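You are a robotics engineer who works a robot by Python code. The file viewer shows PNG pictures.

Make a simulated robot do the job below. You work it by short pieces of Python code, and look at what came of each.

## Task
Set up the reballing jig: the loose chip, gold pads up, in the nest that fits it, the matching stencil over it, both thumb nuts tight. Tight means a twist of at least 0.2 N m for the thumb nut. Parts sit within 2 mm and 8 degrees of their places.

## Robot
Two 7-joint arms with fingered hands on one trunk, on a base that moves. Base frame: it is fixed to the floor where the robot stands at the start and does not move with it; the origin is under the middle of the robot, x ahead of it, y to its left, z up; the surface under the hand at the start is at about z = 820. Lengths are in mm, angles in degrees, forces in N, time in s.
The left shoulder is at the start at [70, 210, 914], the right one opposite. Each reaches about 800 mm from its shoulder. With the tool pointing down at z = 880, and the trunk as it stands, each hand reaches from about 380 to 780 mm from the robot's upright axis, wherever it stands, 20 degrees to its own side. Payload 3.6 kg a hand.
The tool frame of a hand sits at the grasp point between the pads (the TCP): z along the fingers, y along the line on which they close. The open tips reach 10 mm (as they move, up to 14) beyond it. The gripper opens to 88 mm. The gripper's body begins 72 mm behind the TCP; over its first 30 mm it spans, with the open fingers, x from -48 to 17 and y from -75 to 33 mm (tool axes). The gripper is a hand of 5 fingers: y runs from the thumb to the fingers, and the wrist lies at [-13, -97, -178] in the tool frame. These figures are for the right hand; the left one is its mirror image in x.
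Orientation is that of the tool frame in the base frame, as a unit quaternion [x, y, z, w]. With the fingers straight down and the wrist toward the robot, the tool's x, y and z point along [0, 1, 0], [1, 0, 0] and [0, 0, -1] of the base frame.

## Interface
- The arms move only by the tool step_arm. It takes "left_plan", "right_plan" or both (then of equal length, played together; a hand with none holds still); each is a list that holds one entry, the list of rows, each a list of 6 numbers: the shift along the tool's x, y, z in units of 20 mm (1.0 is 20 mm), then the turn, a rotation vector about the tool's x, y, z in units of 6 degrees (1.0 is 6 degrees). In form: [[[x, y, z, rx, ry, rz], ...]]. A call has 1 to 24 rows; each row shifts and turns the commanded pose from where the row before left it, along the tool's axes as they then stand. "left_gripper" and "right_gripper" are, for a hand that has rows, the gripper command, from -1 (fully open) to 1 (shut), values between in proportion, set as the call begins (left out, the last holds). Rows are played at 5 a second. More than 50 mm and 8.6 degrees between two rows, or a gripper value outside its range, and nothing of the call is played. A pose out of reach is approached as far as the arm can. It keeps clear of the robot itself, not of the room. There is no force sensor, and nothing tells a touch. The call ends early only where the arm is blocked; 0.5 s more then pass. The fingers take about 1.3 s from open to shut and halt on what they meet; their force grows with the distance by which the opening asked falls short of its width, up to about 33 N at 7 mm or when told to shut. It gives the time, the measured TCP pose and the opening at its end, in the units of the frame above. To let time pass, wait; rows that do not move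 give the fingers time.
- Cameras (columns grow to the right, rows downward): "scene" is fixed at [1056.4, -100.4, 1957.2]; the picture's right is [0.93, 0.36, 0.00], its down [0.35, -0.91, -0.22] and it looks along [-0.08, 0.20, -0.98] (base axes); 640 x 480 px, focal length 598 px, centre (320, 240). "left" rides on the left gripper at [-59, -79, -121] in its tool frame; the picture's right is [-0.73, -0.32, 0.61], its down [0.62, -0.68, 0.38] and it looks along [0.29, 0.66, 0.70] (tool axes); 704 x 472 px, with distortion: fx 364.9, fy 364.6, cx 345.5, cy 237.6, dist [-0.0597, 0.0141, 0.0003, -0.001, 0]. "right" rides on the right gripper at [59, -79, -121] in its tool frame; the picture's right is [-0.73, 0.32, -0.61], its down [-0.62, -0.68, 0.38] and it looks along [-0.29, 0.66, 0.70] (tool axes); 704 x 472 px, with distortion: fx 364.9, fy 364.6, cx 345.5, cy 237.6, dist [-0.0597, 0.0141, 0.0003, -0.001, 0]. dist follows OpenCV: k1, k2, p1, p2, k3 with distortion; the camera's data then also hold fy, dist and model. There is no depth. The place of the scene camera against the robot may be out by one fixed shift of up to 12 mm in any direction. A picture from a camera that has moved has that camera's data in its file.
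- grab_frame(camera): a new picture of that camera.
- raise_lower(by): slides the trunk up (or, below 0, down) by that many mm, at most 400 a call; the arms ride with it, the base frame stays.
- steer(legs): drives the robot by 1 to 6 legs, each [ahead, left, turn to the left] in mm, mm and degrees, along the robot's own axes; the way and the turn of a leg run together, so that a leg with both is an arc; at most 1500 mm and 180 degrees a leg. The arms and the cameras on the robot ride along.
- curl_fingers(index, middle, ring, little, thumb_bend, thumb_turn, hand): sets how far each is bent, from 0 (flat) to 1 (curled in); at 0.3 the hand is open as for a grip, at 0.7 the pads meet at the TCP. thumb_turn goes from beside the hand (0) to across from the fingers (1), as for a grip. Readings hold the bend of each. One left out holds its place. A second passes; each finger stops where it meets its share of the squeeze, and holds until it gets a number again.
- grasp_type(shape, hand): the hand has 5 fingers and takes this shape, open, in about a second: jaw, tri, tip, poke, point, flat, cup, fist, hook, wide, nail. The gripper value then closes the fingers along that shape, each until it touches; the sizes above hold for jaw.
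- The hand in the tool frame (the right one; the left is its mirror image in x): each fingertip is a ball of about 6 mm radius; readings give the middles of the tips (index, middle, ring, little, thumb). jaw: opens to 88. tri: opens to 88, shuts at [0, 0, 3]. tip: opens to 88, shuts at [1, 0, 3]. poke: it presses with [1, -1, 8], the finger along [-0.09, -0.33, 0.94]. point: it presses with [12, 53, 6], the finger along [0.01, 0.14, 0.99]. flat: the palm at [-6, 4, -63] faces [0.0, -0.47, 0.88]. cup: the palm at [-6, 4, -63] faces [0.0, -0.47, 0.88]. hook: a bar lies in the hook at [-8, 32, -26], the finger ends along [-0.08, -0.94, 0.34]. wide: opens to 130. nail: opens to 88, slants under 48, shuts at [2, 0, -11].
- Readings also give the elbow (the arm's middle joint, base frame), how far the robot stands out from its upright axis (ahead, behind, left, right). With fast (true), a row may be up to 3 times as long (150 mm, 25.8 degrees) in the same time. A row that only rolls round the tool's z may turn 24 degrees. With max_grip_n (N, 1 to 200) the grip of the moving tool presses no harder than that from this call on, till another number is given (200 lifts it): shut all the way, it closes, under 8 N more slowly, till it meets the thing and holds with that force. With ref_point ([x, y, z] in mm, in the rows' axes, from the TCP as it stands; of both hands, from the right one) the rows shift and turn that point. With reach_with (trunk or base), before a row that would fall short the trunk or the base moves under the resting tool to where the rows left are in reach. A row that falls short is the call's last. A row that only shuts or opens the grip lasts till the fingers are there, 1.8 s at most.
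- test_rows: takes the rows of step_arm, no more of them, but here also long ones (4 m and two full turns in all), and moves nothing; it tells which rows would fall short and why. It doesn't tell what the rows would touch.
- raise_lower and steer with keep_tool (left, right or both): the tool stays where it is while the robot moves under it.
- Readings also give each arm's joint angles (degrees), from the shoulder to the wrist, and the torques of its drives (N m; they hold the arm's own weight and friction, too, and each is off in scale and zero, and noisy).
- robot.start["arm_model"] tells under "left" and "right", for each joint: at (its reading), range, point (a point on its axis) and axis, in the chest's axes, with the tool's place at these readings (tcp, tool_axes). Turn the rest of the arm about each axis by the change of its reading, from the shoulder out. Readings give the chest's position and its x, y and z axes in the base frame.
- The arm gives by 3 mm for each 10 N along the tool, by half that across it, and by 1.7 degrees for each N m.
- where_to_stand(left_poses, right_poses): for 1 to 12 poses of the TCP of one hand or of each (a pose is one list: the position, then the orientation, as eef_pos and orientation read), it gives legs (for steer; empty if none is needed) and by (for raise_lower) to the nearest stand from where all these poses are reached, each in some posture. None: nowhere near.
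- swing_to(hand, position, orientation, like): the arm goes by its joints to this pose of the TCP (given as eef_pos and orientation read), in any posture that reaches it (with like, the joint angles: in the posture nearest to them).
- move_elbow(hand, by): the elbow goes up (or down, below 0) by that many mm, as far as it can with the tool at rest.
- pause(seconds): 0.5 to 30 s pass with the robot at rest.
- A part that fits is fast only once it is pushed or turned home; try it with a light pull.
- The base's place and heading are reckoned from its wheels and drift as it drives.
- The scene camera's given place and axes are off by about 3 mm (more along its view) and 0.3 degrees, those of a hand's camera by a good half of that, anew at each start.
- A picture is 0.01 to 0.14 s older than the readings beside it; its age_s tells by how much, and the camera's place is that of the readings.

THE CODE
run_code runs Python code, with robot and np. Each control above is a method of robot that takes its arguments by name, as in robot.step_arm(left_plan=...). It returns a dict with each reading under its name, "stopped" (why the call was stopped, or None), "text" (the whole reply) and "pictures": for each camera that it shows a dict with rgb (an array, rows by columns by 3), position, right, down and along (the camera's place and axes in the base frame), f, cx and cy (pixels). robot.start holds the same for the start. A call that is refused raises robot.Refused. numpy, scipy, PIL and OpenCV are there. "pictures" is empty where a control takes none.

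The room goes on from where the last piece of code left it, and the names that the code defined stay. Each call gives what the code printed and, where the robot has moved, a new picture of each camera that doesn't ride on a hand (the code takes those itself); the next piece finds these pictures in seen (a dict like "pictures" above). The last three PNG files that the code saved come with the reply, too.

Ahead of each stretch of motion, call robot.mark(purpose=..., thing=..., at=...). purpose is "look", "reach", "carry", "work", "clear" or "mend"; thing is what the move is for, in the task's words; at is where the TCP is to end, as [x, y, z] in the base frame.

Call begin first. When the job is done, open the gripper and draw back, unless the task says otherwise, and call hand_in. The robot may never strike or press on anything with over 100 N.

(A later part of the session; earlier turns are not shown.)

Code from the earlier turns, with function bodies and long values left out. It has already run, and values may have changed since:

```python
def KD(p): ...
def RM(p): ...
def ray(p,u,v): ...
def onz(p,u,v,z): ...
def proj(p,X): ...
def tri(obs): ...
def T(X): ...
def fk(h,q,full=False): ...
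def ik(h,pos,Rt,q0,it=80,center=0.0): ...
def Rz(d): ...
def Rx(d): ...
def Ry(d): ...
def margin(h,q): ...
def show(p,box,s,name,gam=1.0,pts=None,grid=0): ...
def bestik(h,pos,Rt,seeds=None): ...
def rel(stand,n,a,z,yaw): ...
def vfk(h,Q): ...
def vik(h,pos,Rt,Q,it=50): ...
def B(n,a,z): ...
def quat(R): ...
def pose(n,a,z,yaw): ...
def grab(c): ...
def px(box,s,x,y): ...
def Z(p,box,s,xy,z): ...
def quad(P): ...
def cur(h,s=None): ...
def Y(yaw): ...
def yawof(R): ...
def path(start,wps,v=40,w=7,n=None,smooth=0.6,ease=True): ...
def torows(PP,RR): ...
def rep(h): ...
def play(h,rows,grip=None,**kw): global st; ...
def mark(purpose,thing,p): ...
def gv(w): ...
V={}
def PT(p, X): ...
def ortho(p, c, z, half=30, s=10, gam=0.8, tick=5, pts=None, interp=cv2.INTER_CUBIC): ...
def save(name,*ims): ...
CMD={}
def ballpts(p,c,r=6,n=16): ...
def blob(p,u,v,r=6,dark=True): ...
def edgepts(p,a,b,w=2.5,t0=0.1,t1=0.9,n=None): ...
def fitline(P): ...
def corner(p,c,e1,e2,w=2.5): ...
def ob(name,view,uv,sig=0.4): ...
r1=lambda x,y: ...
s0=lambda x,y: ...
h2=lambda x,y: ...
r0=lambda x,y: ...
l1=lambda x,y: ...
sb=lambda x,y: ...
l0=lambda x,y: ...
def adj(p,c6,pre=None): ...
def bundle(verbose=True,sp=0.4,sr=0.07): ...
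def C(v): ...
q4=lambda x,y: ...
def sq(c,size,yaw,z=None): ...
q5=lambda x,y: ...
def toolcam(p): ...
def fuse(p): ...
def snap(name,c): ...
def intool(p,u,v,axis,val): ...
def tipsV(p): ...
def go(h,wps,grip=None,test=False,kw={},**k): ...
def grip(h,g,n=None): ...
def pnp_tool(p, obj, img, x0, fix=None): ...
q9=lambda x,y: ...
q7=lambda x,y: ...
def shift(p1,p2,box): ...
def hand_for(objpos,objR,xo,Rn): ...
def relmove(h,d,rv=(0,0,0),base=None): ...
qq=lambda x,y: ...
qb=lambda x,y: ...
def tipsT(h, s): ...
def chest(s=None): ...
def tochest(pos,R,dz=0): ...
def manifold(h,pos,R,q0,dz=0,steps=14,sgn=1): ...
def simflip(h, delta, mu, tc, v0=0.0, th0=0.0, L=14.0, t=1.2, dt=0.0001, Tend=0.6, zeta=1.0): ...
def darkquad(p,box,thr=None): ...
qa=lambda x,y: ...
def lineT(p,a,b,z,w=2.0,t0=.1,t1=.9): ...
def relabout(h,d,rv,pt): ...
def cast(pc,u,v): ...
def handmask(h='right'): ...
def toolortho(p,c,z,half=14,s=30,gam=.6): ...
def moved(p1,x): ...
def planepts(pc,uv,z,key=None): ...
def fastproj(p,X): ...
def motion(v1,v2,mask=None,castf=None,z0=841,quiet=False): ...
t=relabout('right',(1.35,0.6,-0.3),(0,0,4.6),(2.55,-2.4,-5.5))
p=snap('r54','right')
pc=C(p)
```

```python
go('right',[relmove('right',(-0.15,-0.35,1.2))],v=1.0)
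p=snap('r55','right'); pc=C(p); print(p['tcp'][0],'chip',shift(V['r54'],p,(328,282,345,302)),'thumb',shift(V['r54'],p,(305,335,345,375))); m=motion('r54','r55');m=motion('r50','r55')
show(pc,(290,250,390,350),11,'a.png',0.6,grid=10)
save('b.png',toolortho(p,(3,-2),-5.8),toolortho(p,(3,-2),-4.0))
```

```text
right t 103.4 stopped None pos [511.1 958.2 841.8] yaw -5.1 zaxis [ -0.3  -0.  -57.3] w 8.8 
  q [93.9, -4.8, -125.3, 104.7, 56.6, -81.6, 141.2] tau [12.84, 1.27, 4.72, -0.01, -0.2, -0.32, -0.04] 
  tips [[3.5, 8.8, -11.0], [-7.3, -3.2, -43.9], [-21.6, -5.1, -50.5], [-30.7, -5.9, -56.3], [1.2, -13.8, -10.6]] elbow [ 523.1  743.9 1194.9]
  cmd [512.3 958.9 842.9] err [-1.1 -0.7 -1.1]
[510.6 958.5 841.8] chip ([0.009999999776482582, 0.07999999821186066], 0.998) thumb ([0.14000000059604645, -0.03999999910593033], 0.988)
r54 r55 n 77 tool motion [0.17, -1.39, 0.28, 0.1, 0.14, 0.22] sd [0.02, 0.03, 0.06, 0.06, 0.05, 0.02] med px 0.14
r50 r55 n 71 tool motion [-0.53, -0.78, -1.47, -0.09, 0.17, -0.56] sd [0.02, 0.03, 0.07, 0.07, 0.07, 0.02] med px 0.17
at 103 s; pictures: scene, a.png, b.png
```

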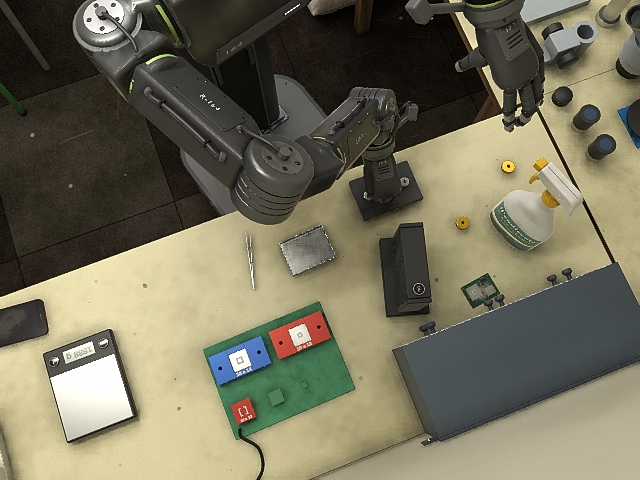

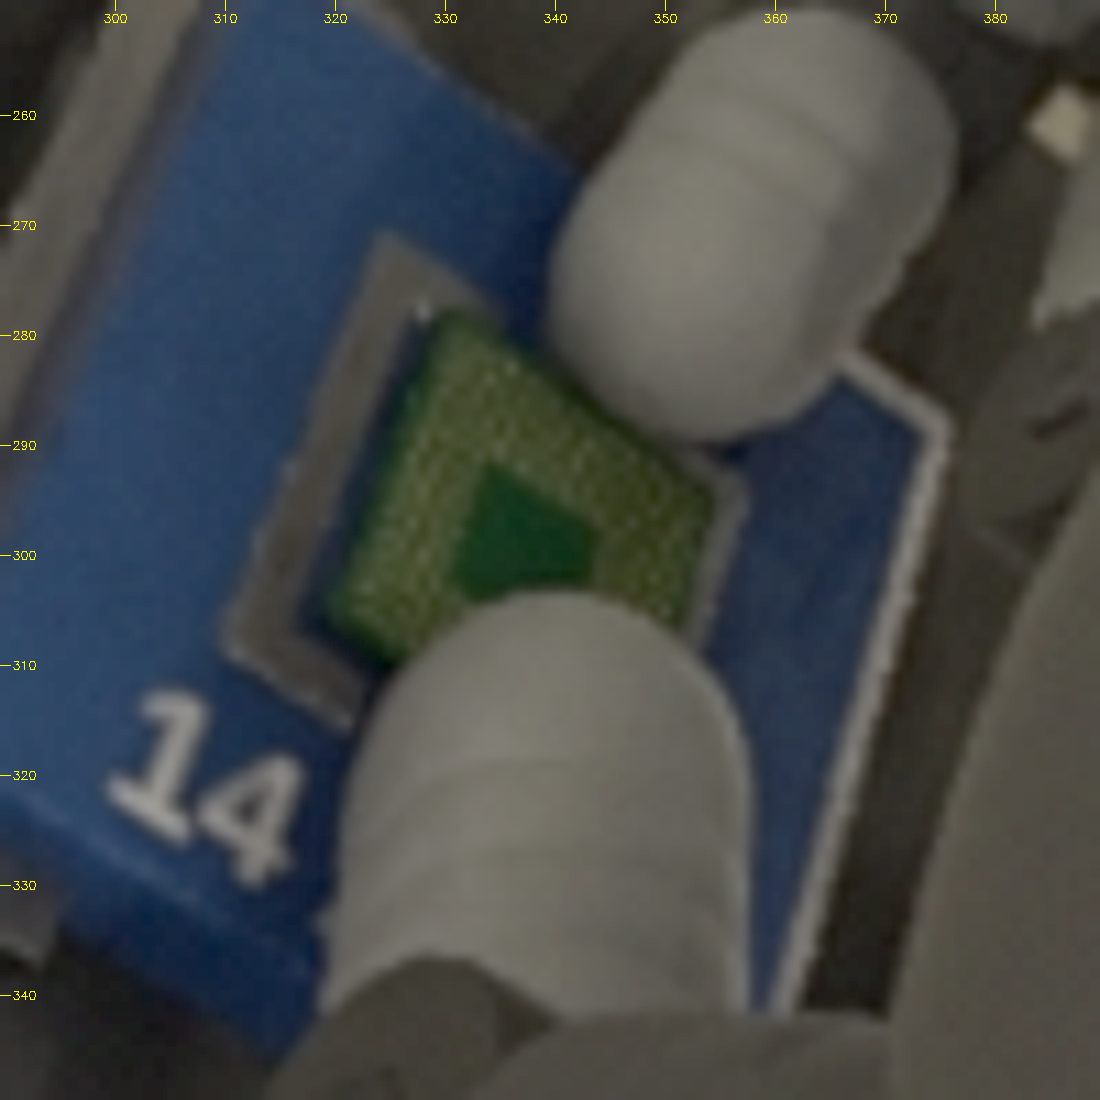

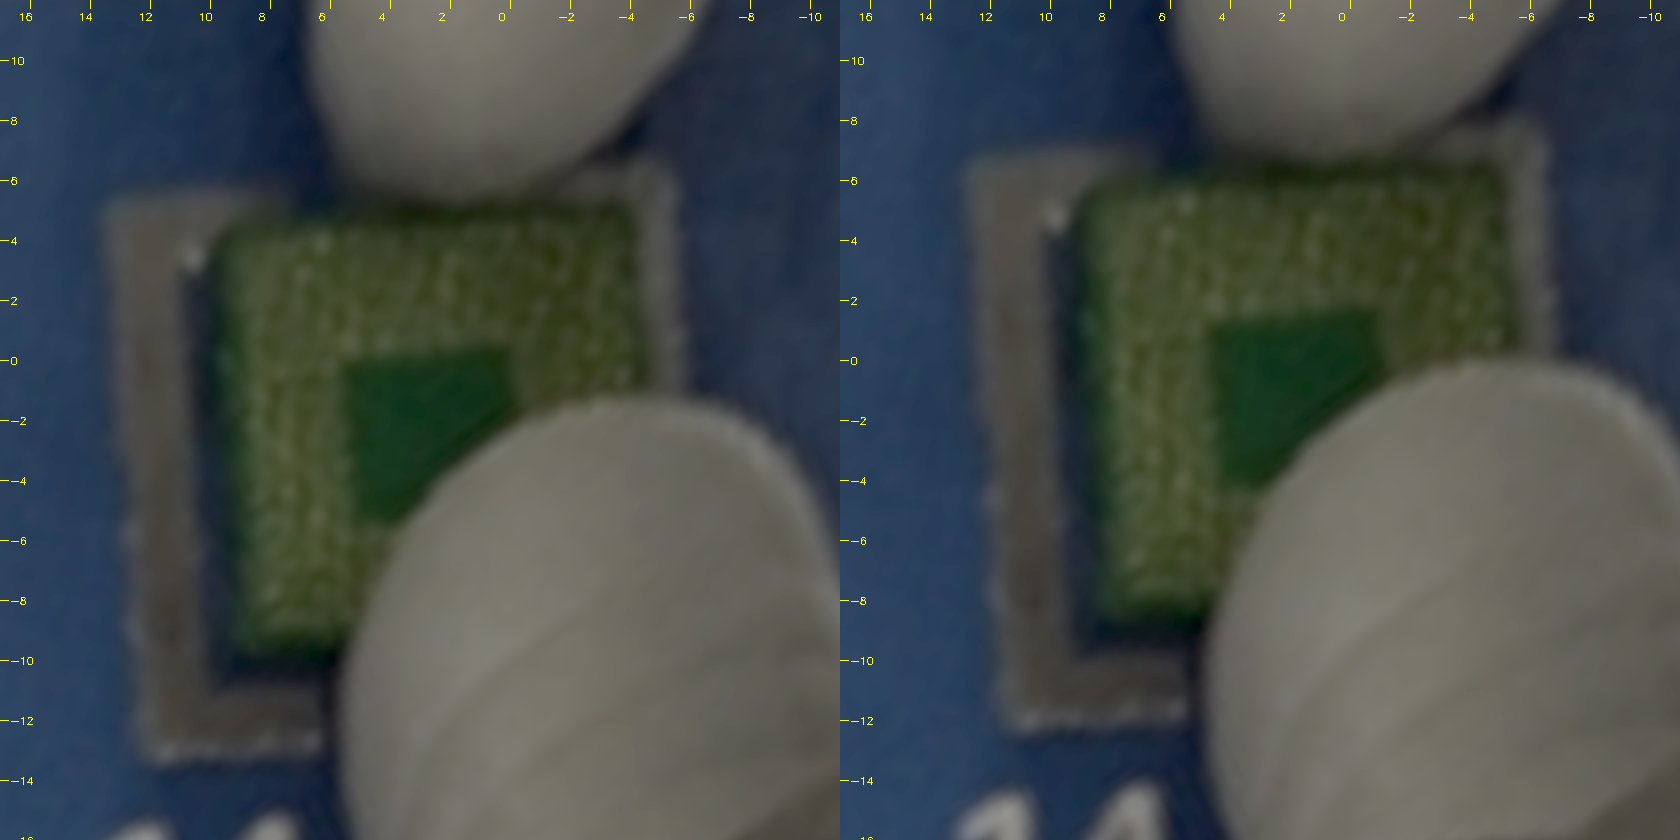

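```python
go('right',[relmove('right',(-0.3,0.55,0.6))],v=1.0)
p=snap('r56','right'); pc=C(p); print(p['tcp'][0],'chip',shift(V['r55'],p,(328,282,345,302)),'thumb',shift(V['r55'],p,(305,335,345,375))); m=motion('r55','r56');m=motion('r50','r56')
save('b.png',toolortho(p,(3,-2),-5.8),toolortho(p,(3,-2),-4.0))
```

```text
right t 104.4 stopped None pos [510.4 957.9 841.6] yaw -5.1 zaxis [ -0.3  -0.  -57.3] w 8.9 
  q [94.4, -4.8, -125.5, 104.9, 57.0, -81.3, 141.3] tau [11.88, 0.09, 4.15, -0.26, -0.36, -0.34, 0.02] 
  tips [[3.5, 8.8, -11.0], [-7.3, -3.2, -43.9], [-21.6, -5.1, -50.5], [-30.7, -5.9, -56.3], [1.2, -13.8, -10.6]] elbow [ 521.4  747.2 1193.5]
  cmd [512.8 958.5 842.3] err [-2.4 -0.6 -0.7]
[510.2 957.7 841.1] chip ([-0.5699999928474426, -0.3199999928474426], 0.98) thumb ([-1.2599999904632568, -0.38999998569488525], 0.986)
r55 r56 n 75 tool motion [-0.51, 0.63, 0.89, -0.07, -0.07, 0.01] sd [0.02, 0.02, 0.06, 0.06, 0.06, 0.02] med px 0.08
r50 r56 n 71 tool motion [-1.01, -0.13, -0.61, -0.14, 0.14, -0.57] sd [0.03, 0.03, 0.09, 0.07, 0.07, 0.02] med px 0.19
at 105 s; pictures: scene, b.png
```

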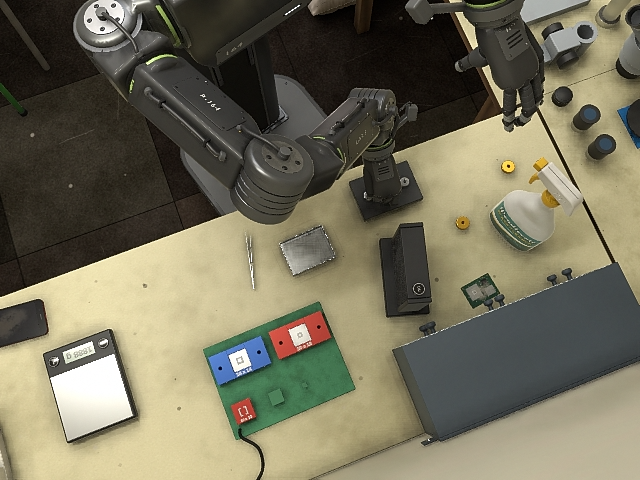

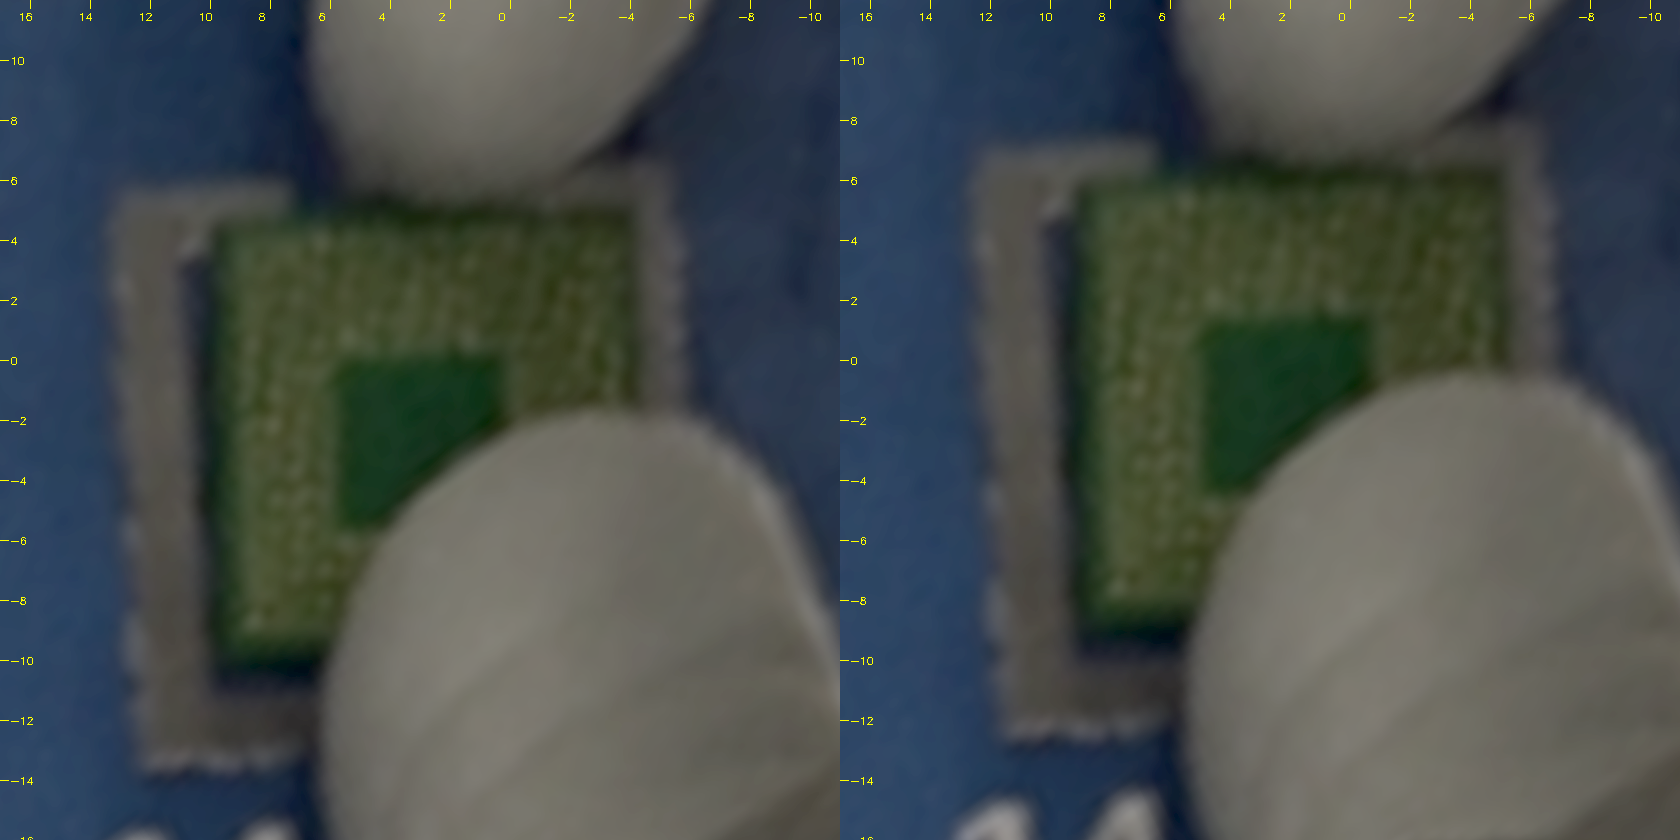

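```python
mark('clear','the loose chip',CMD['right'][0])
play('right',[[0]*6]*3,gv(24))
p=snap('r57','right'); pc=C(p); print(p['tcp'][0]); m=motion('r56','r57')
show(pc,(290,250,390,350),11,'a.png',0.6,grid=10)
save('b.png',toolortho(V['r56'],(3,-2),-4.3),toolortho(p,(3,-2),-4.3))
```

```text
right t 106.2 stopped None pos [510.2 957.9 841.3] yaw -5.1 zaxis [ -0.3  -0.  -57.3] w 24.3 
  q [94.4, -4.8, -125.5, 104.9, 56.9, -81.3, 141.3] tau [12.33, 0.61, 4.26, -0.16, -0.29, -0.36, 0.02] 
  tips [[2.1, 18.5, -10.5], [-6.5, -3.9, -40.7], [-20.9, -6.5, -46.9], [-30.2, -6.2, -52.3], [2.2, -18.2, -11.1]] elbow [ 521.4  747.2 1193.5]
[510.1 957.7 840.8]
r56 r57 n 76 tool motion [-0.0, -0.15, 0.25, 0.04, 0.03, 0.0] sd [0.02, 0.02, 0.05, 0.05, 0.04, 0.02] med px 0.08
at 106 s; pictures: scene, a.png, b.png
```

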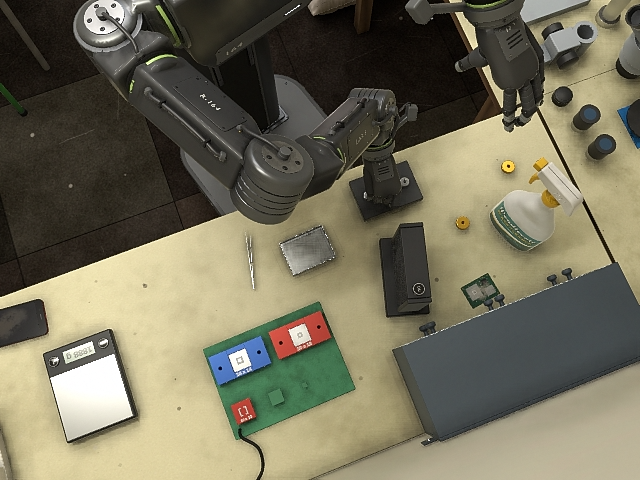

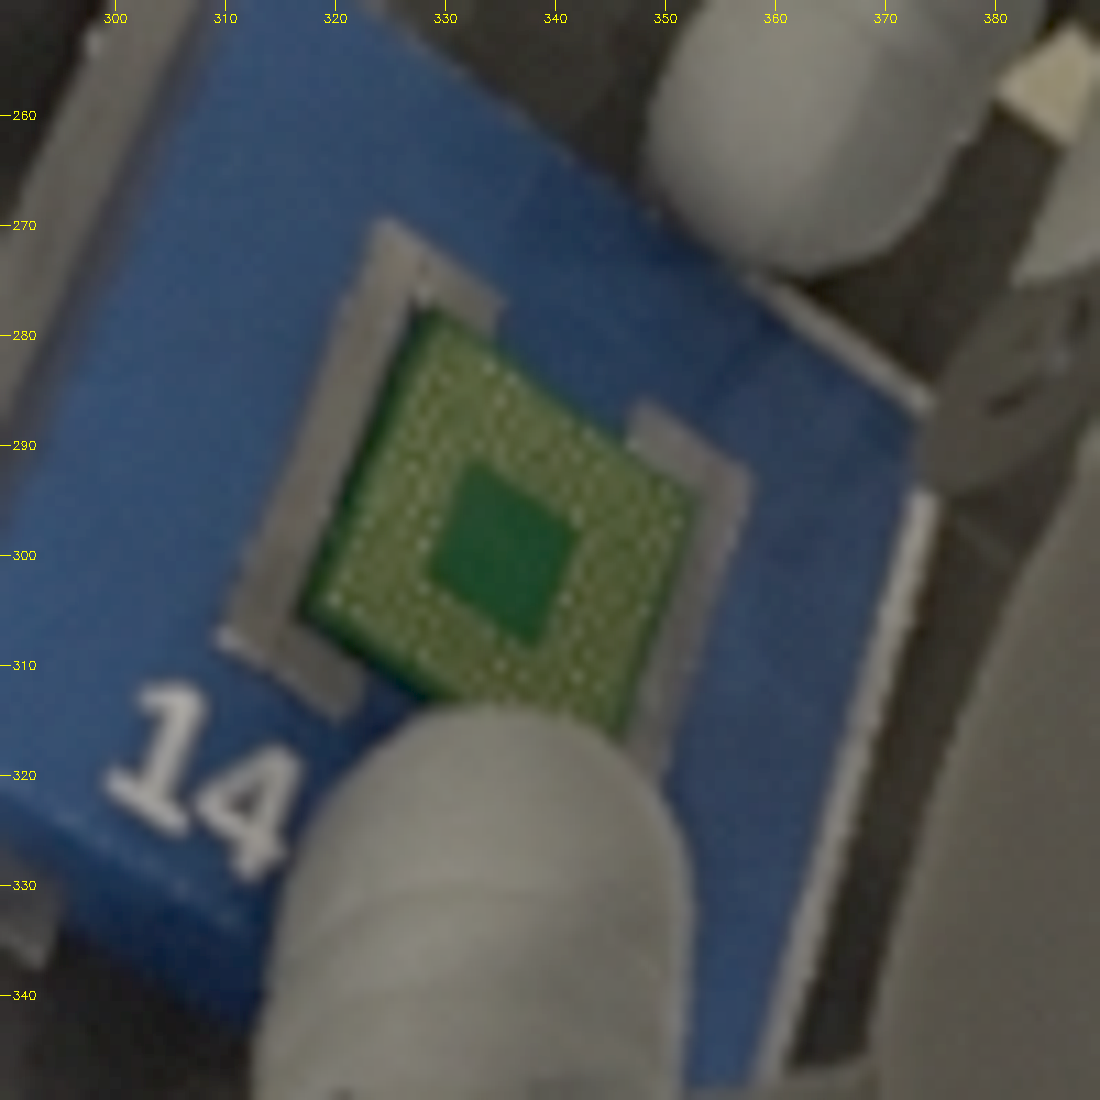

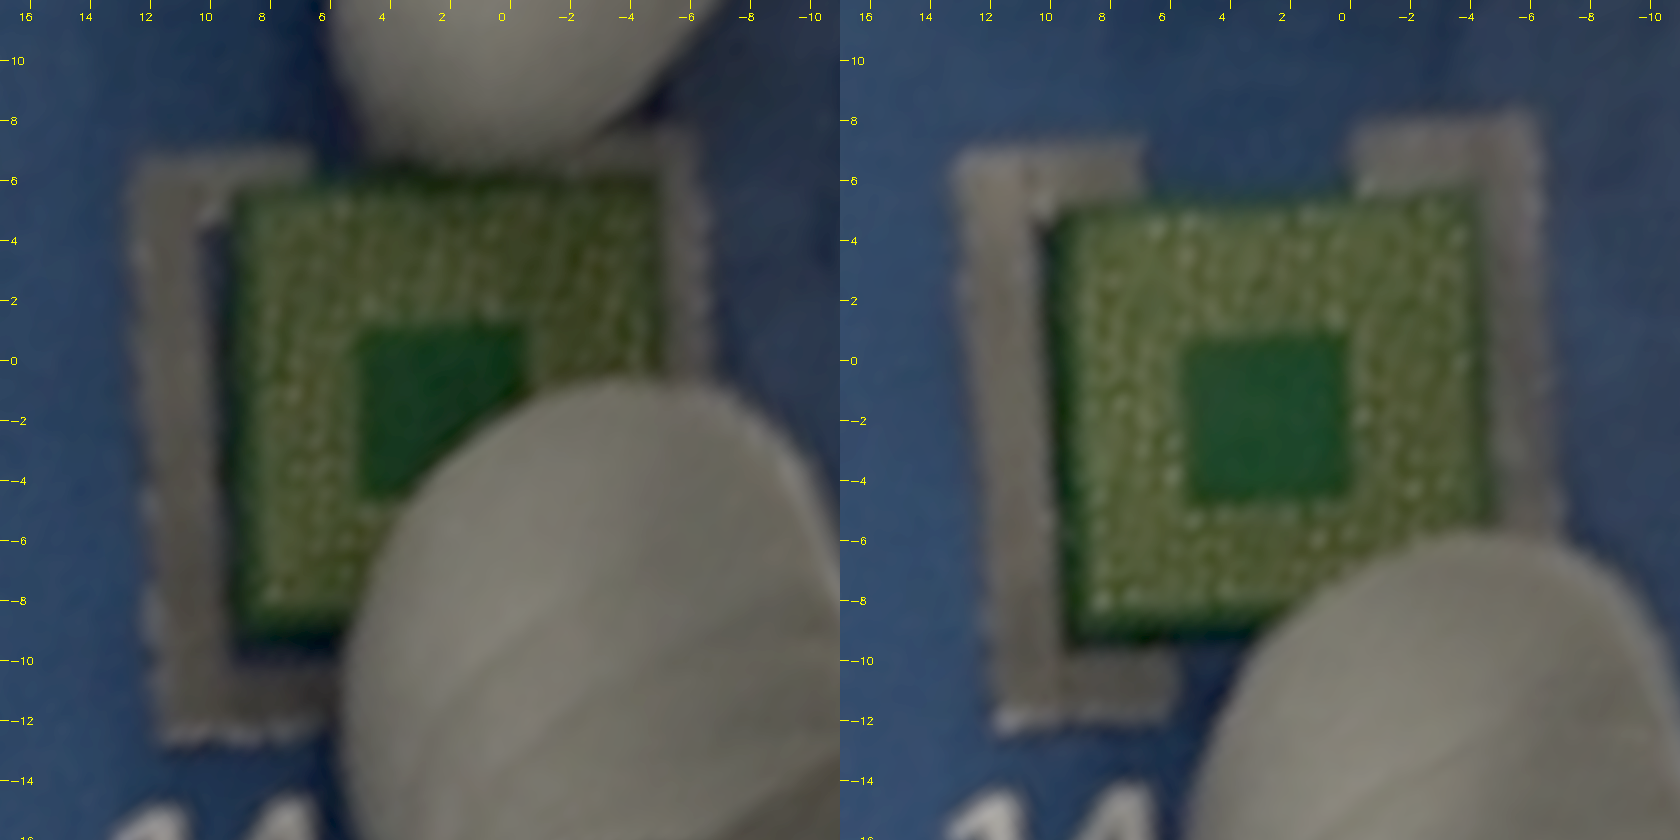

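```python
c,R=CMD['right']
mark('clear','the loose chip',(512,905,880))
go('right',[(c+[0,0,28],R,10),((512,905,880),Y(0),22)],smooth=0.5)
p=snap('r58','right'); pc=C(p); print(p['tcp'][0])
uv=PT(pc,(509.3,961.2,845))[0]; bx=(int(uv[0])-45,int(uv[1])-45,int(uv[0])+45,int(uv[1])+45)
show(pc,bx,11,'a.png',0.7,grid=10)
save('b.png',ortho(pc,(509.3,961.2),845.3,half=14,s=30,gam=.7,tick=2))
pc=C('r4'); P=T(onz(pc,*px((220,180),5,1148,1187),838.5)); print(P,[(PT(pc,P-[0,0,dz])[0]+.5-(220,180))*5 for dz in (5,6,7)],'seen (1120,1186)')
pc=C('r3b'); P=T(onz(pc,*px((260,300),7,1226,631),838.5)); print(P,[(PT(pc,P-[0,0,dz])[0]+.5-(260,300))*7 for dz in (5,6,7)],'seen (1197,640)')
save('c.png',ortho(C('r23'),(707.6,582.7),838.5,half=60,s=9,gam=.7,tick=10))
```

```text
right t 108.5 stopped None pos [511.8 903.8 879.4] yaw 0.3 zaxis [ -0.2  -0.2 -57.3] w 24.3 
  q [105.0, 3.2, -128.7, 121.0, 55.6, -77.4, 142.7] tau [12.11, 0.98, 3.69, 0.18, -0.24, -0.28, 0.05] 
  tips [[2.1, 18.5, -10.5], [-6.5, -3.9, -40.7], [-20.9, -6.5, -46.9], [-30.2, -6.2, -52.3], [2.2, -18.2, -11.1]] elbow [ 532.6  700.1 1247.4]
  cmd [512. 905. 880.] err [-0.2 -1.2 -0.6]
[511.4 903.4 878.5]
[679.4 634.6 838.5] [array([1113.4, 1188.7]), array([1106.7, 1189.1]), array([1099.9, 1189.4])] seen (1120,1186)
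[733.8 635.5 838.5] [array([1184. ,  636.1]), array([1175.8,  637.2]), array([1167.6,  638.2])] seen (1197,640)
at 108 s; pictures: scene, a.png, b.png, c.png
```

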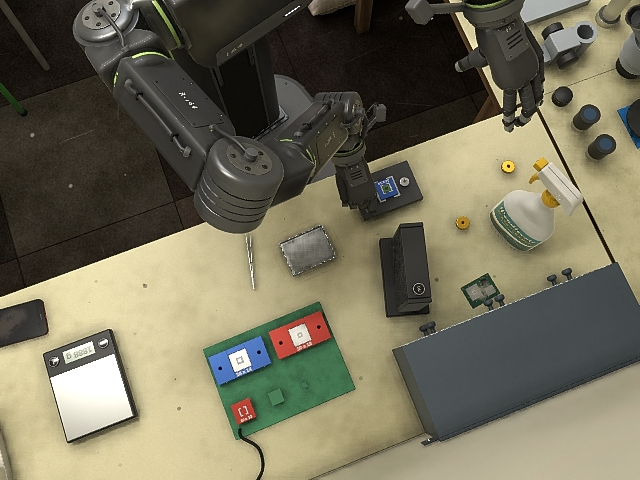

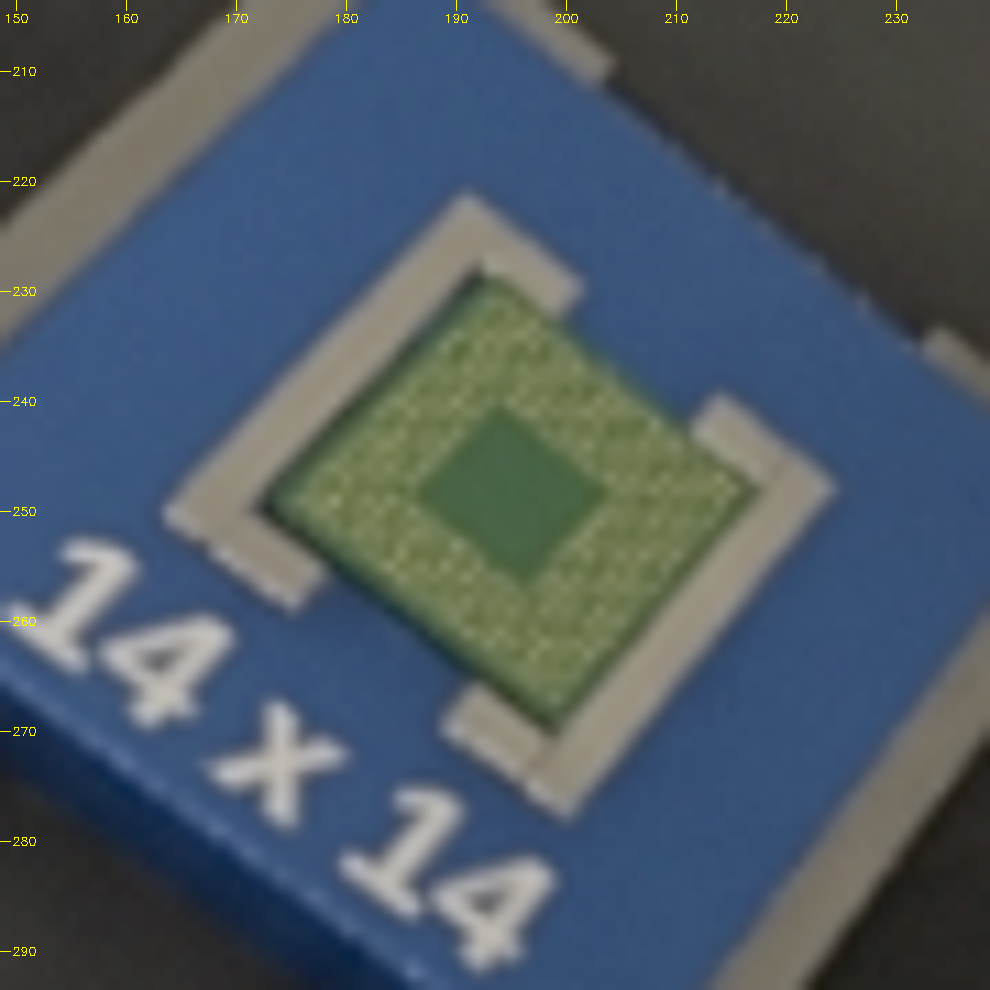

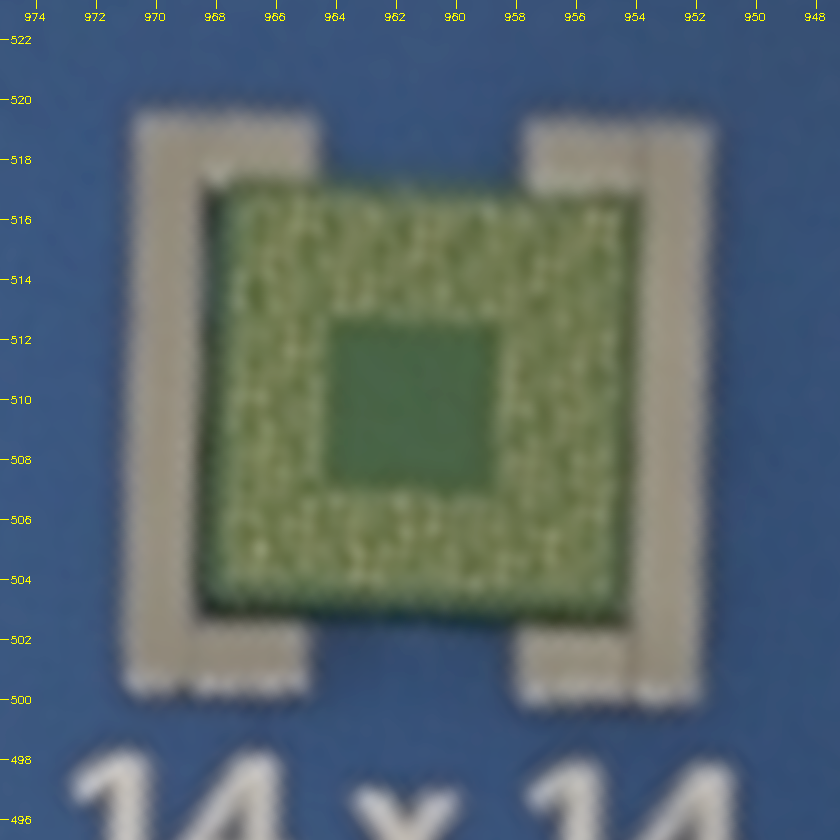

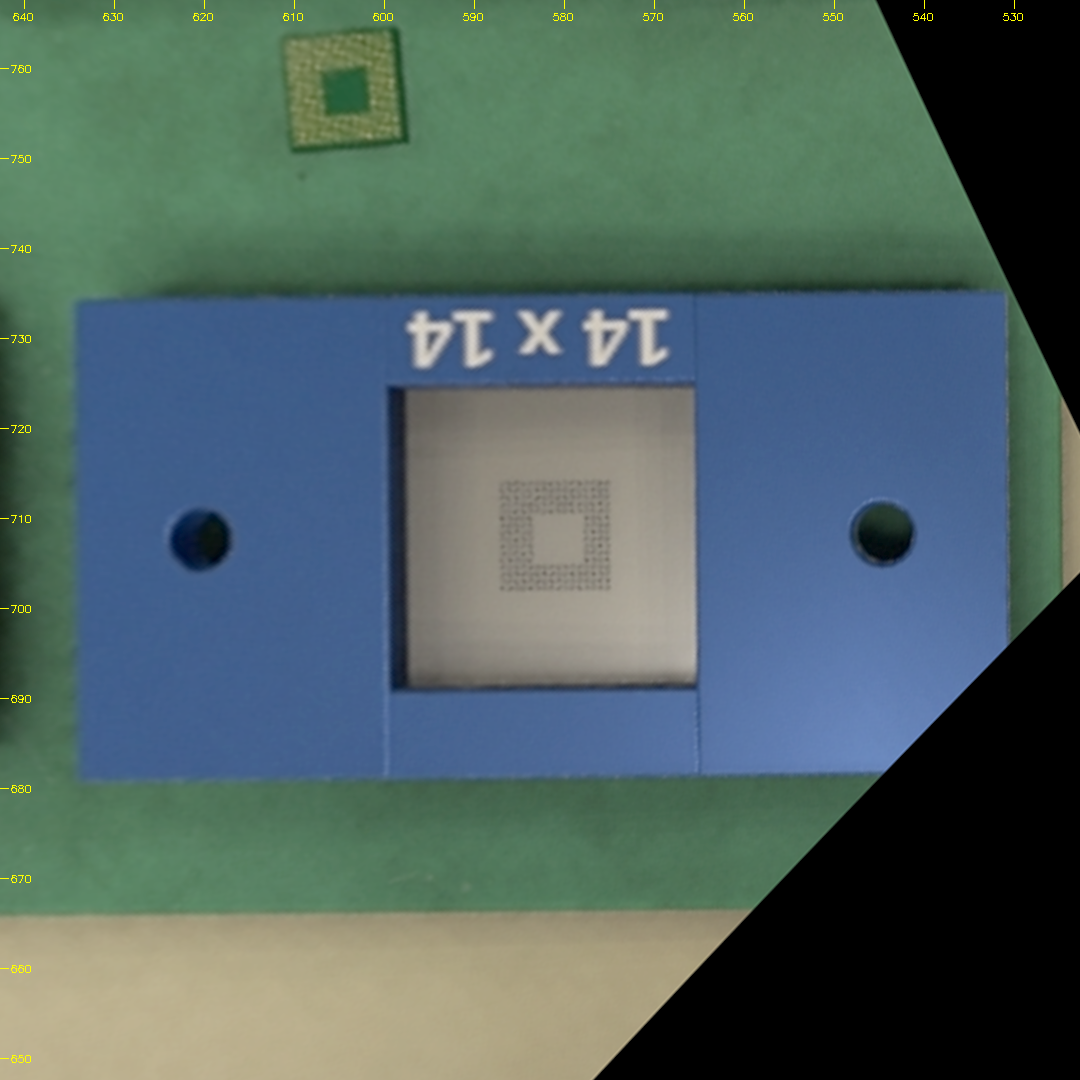

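```python
mark('reach','the 14 x 14 stencil',(708,583,839))
go('right',[((580,770,900),Y(0)),((700,592,890),Y(0.5))],v=38,smooth=0.8)
st=robot.grasp_type(shape='tri',hand='right'); rep('right')
go('right',[((708.5,584,858),Y(0.5))],grip=gv(66),v=12,kw={'max_grip_n':12})
p=snap('r59','right'); pc=C(p); tp=tipsV(p); print(p['tcp'][0])
show(pc,(0,0,704,472),2,'a.png',0.7,grid=50,pts=np.vstack([ballpts(pc,tp[0],6.3),ballpts(pc,tp[1],6.3),ballpts(pc,tp[4],7)]))
save('b.png',ortho(pc,(707.9,582.7),838.5,half=60,s=9,gam=.7,tick=10))
```

```text
right t 112.0 stopped None pos [699.7 591.3 888.1] yaw 0.4 zaxis [ -0.1  -0.1 -57.3] w 24.3 
  q [98.1, 72.6, -122.1, 113.1, 42.5, -51.6, 77.4] tau [8.48, -1.31, 5.31, 0.44, -0.34, 0.09, 0.04] 
  tips [[2.1, 18.5, -10.5], [-6.5, -3.9, -40.7], [-20.9, -6.5, -46.9], [-30.2, -6.2, -52.3], [2.2, -18.2, -11.1]] elbow [ 428.1  370.3 1186.6]
  cmd [700. 592. 890.] err [-0.3 -0.7 -1.9]
right t 112.9 stopped None pos [699.7 591.3 888.1] yaw 0.4 zaxis [ -0.1  -0.1 -57.3] w 78.3 
  q [98.1, 72.5, -122.1, 113.1, 42.5, -51.6, 77.4] tau [9.28, -0.75, 5.17, 0.26, -0.32, 0.15, 0.02] 
  tips [[7.3, 48.9, 1.7], [-8.3, 45.4, 2.4], [-20.9, -6.5, -46.9], [-30.2, -6.2, -52.3], [0.7, -49.0, 1.2]] elbow [ 428.1  370.3 1186.6]
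right t 114.5 stopped None pos [709.  584.3 858. ] yaw 0.4 zaxis [ -0.3  -0.  -57.3] w 65.0 
  q [93.2, 70.2, -122.3, 108.1, 39.1, -47.0, 80.0] tau [8.96, -0.43, 5.27, 0.33, -0.39, 0.15, 0.03] 
  tips [[6.6, 38.2, 3.0], [-7.3, 39.1, 2.5], [-21.1, -5.6, -46.0], [-31.1, -7.4, -51.8], [-0.5, -39.0, 3.3]] elbow [ 439.4  381.6 1175.3]
  cmd [708.5 584.  858. ] err [0.5 0.3 0. ]
[708.4 584.6 857.6]
at 114 s; pictures: scene, a.png, b.png
```

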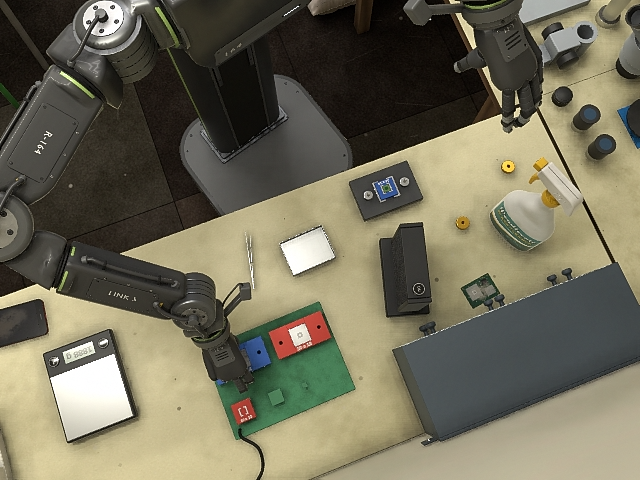

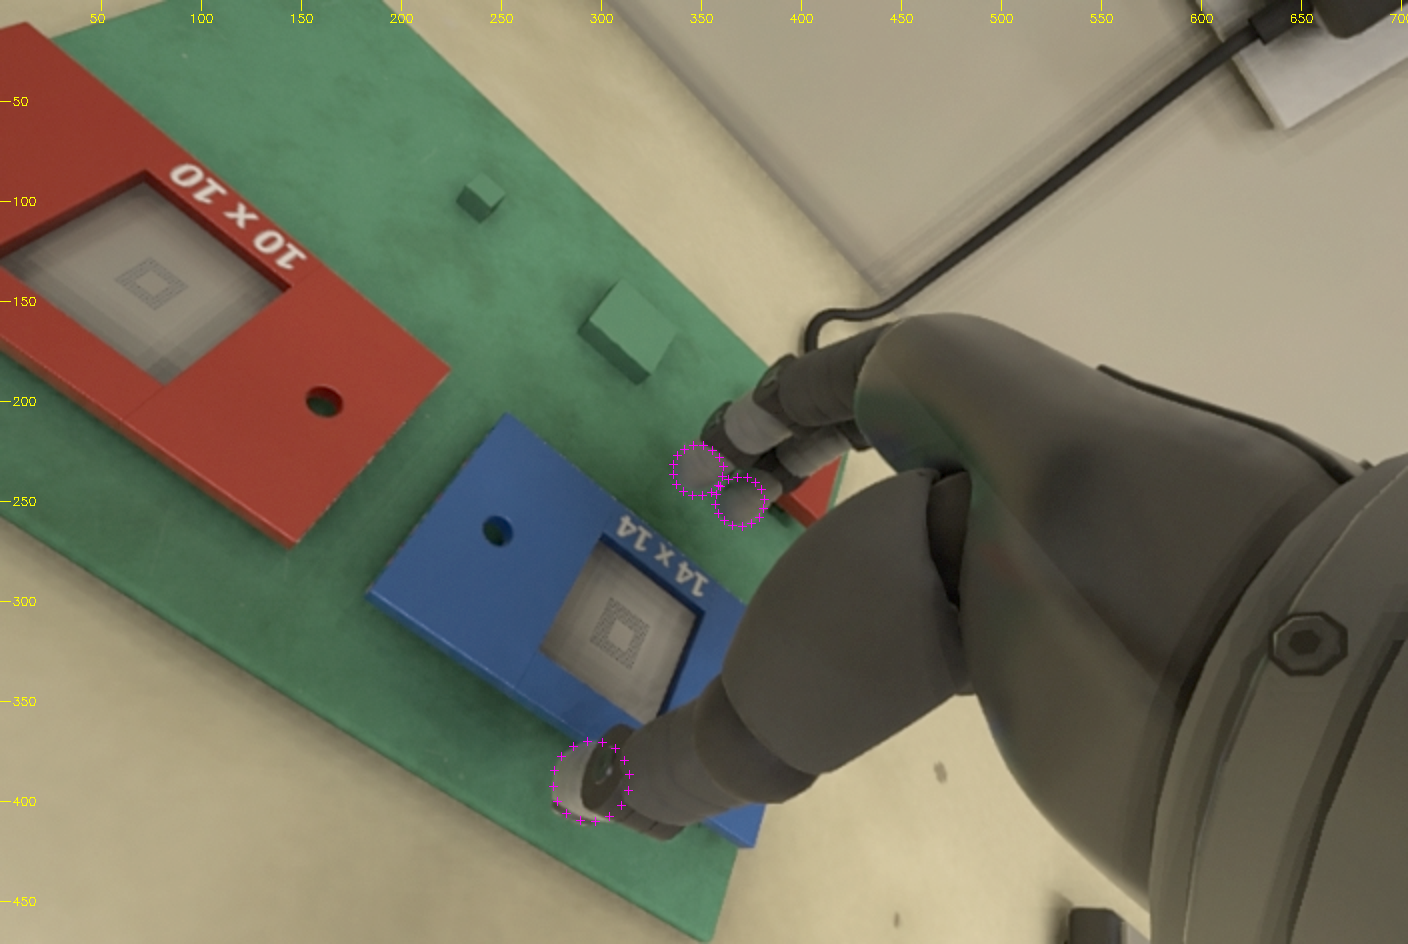

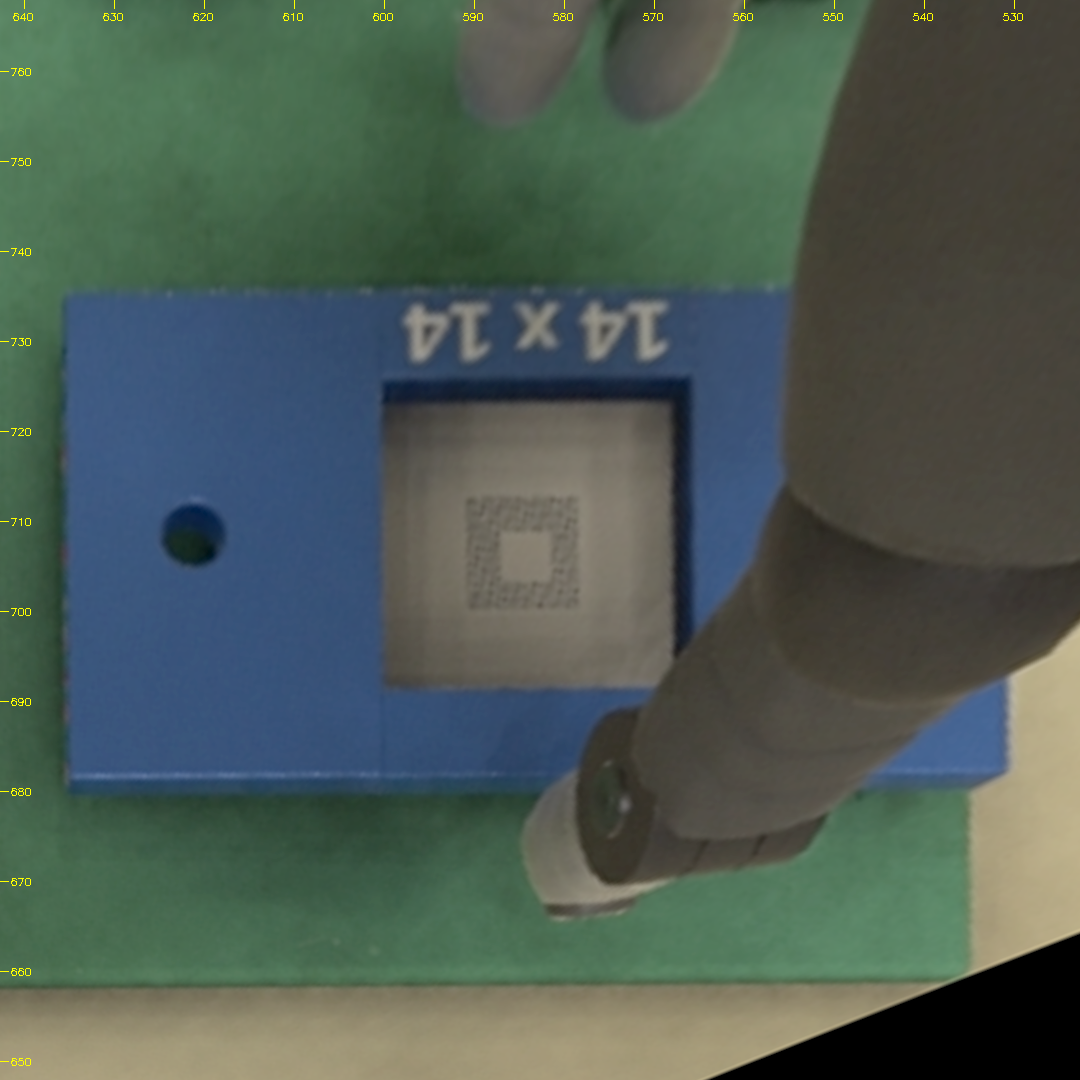

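```python
go('right',[((708.7,583.2,839.2),Y(0.45))],v=7)
p=snap('r60','right'); print(p['tcp'][0])
pc=C(p); save('b.png',ortho(pc,(707.9,582.7),838.5,half=60,s=9,gam=.7,tick=10))
play('right',[[0]*6]*5,1,max_grip_n=12)
p=snap('r61','right'); pc=C(p); tp=tipsV(p); print(p['tcp'][0])
show(pc,(150,150,450,450),4,'a.png',0.7,grid=20,pts=np.vstack([ballpts(pc,tp[0],6.3),ballpts(pc,tp[1],6.3),ballpts(pc,tp[4],7)]))
```

```text
right t 115.7 stopped None pos [706.3 583.9 838.7] yaw 0.4 zaxis [ -0.1  -0.1 -57.3] w 65.0 
  q [90.3, 69.1, -122.2, 106.5, 36.1, -45.4, 82.6] tau [9.27, 0.03, 5.22, 0.52, -0.38, 0.18, 0.04] 
  tips [[6.6, 38.2, 3.0], [-7.3, 39.1, 2.5], [-21.1, -5.6, -46.0], [-31.1, -7.4, -51.8], [0.1, -40.5, 3.0]] elbow [ 442.6  383.  1170.4]
  cmd [708.7 583.2 839.2] err [-2.4  0.7 -0.5]
[707.  584.  839.2]
right t 117.5 stopped None pos [706.4 583.8 838.4] yaw 0.4 zaxis [ -0.1  -0.1 -57.3] w 47.0 
  q [90.2, 69.1, -122.2, 106.4, 36.2, -45.3, 82.6] tau [10.09, 0.28, 5.07, 0.51, -0.27, 0.1, -0.02] 
  tips [[7.6, 29.6, 3.1], [-6.9, 29.6, 3.8], [-20.9, -7.0, -51.5], [-30.3, -8.0, -57.3], [-0.7, -31.9, 2.0]] elbow [ 442.6  383.  1170.4]
[707.1 583.9 838.9]
at 118 s; pictures: scene, b.png, a.png
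```

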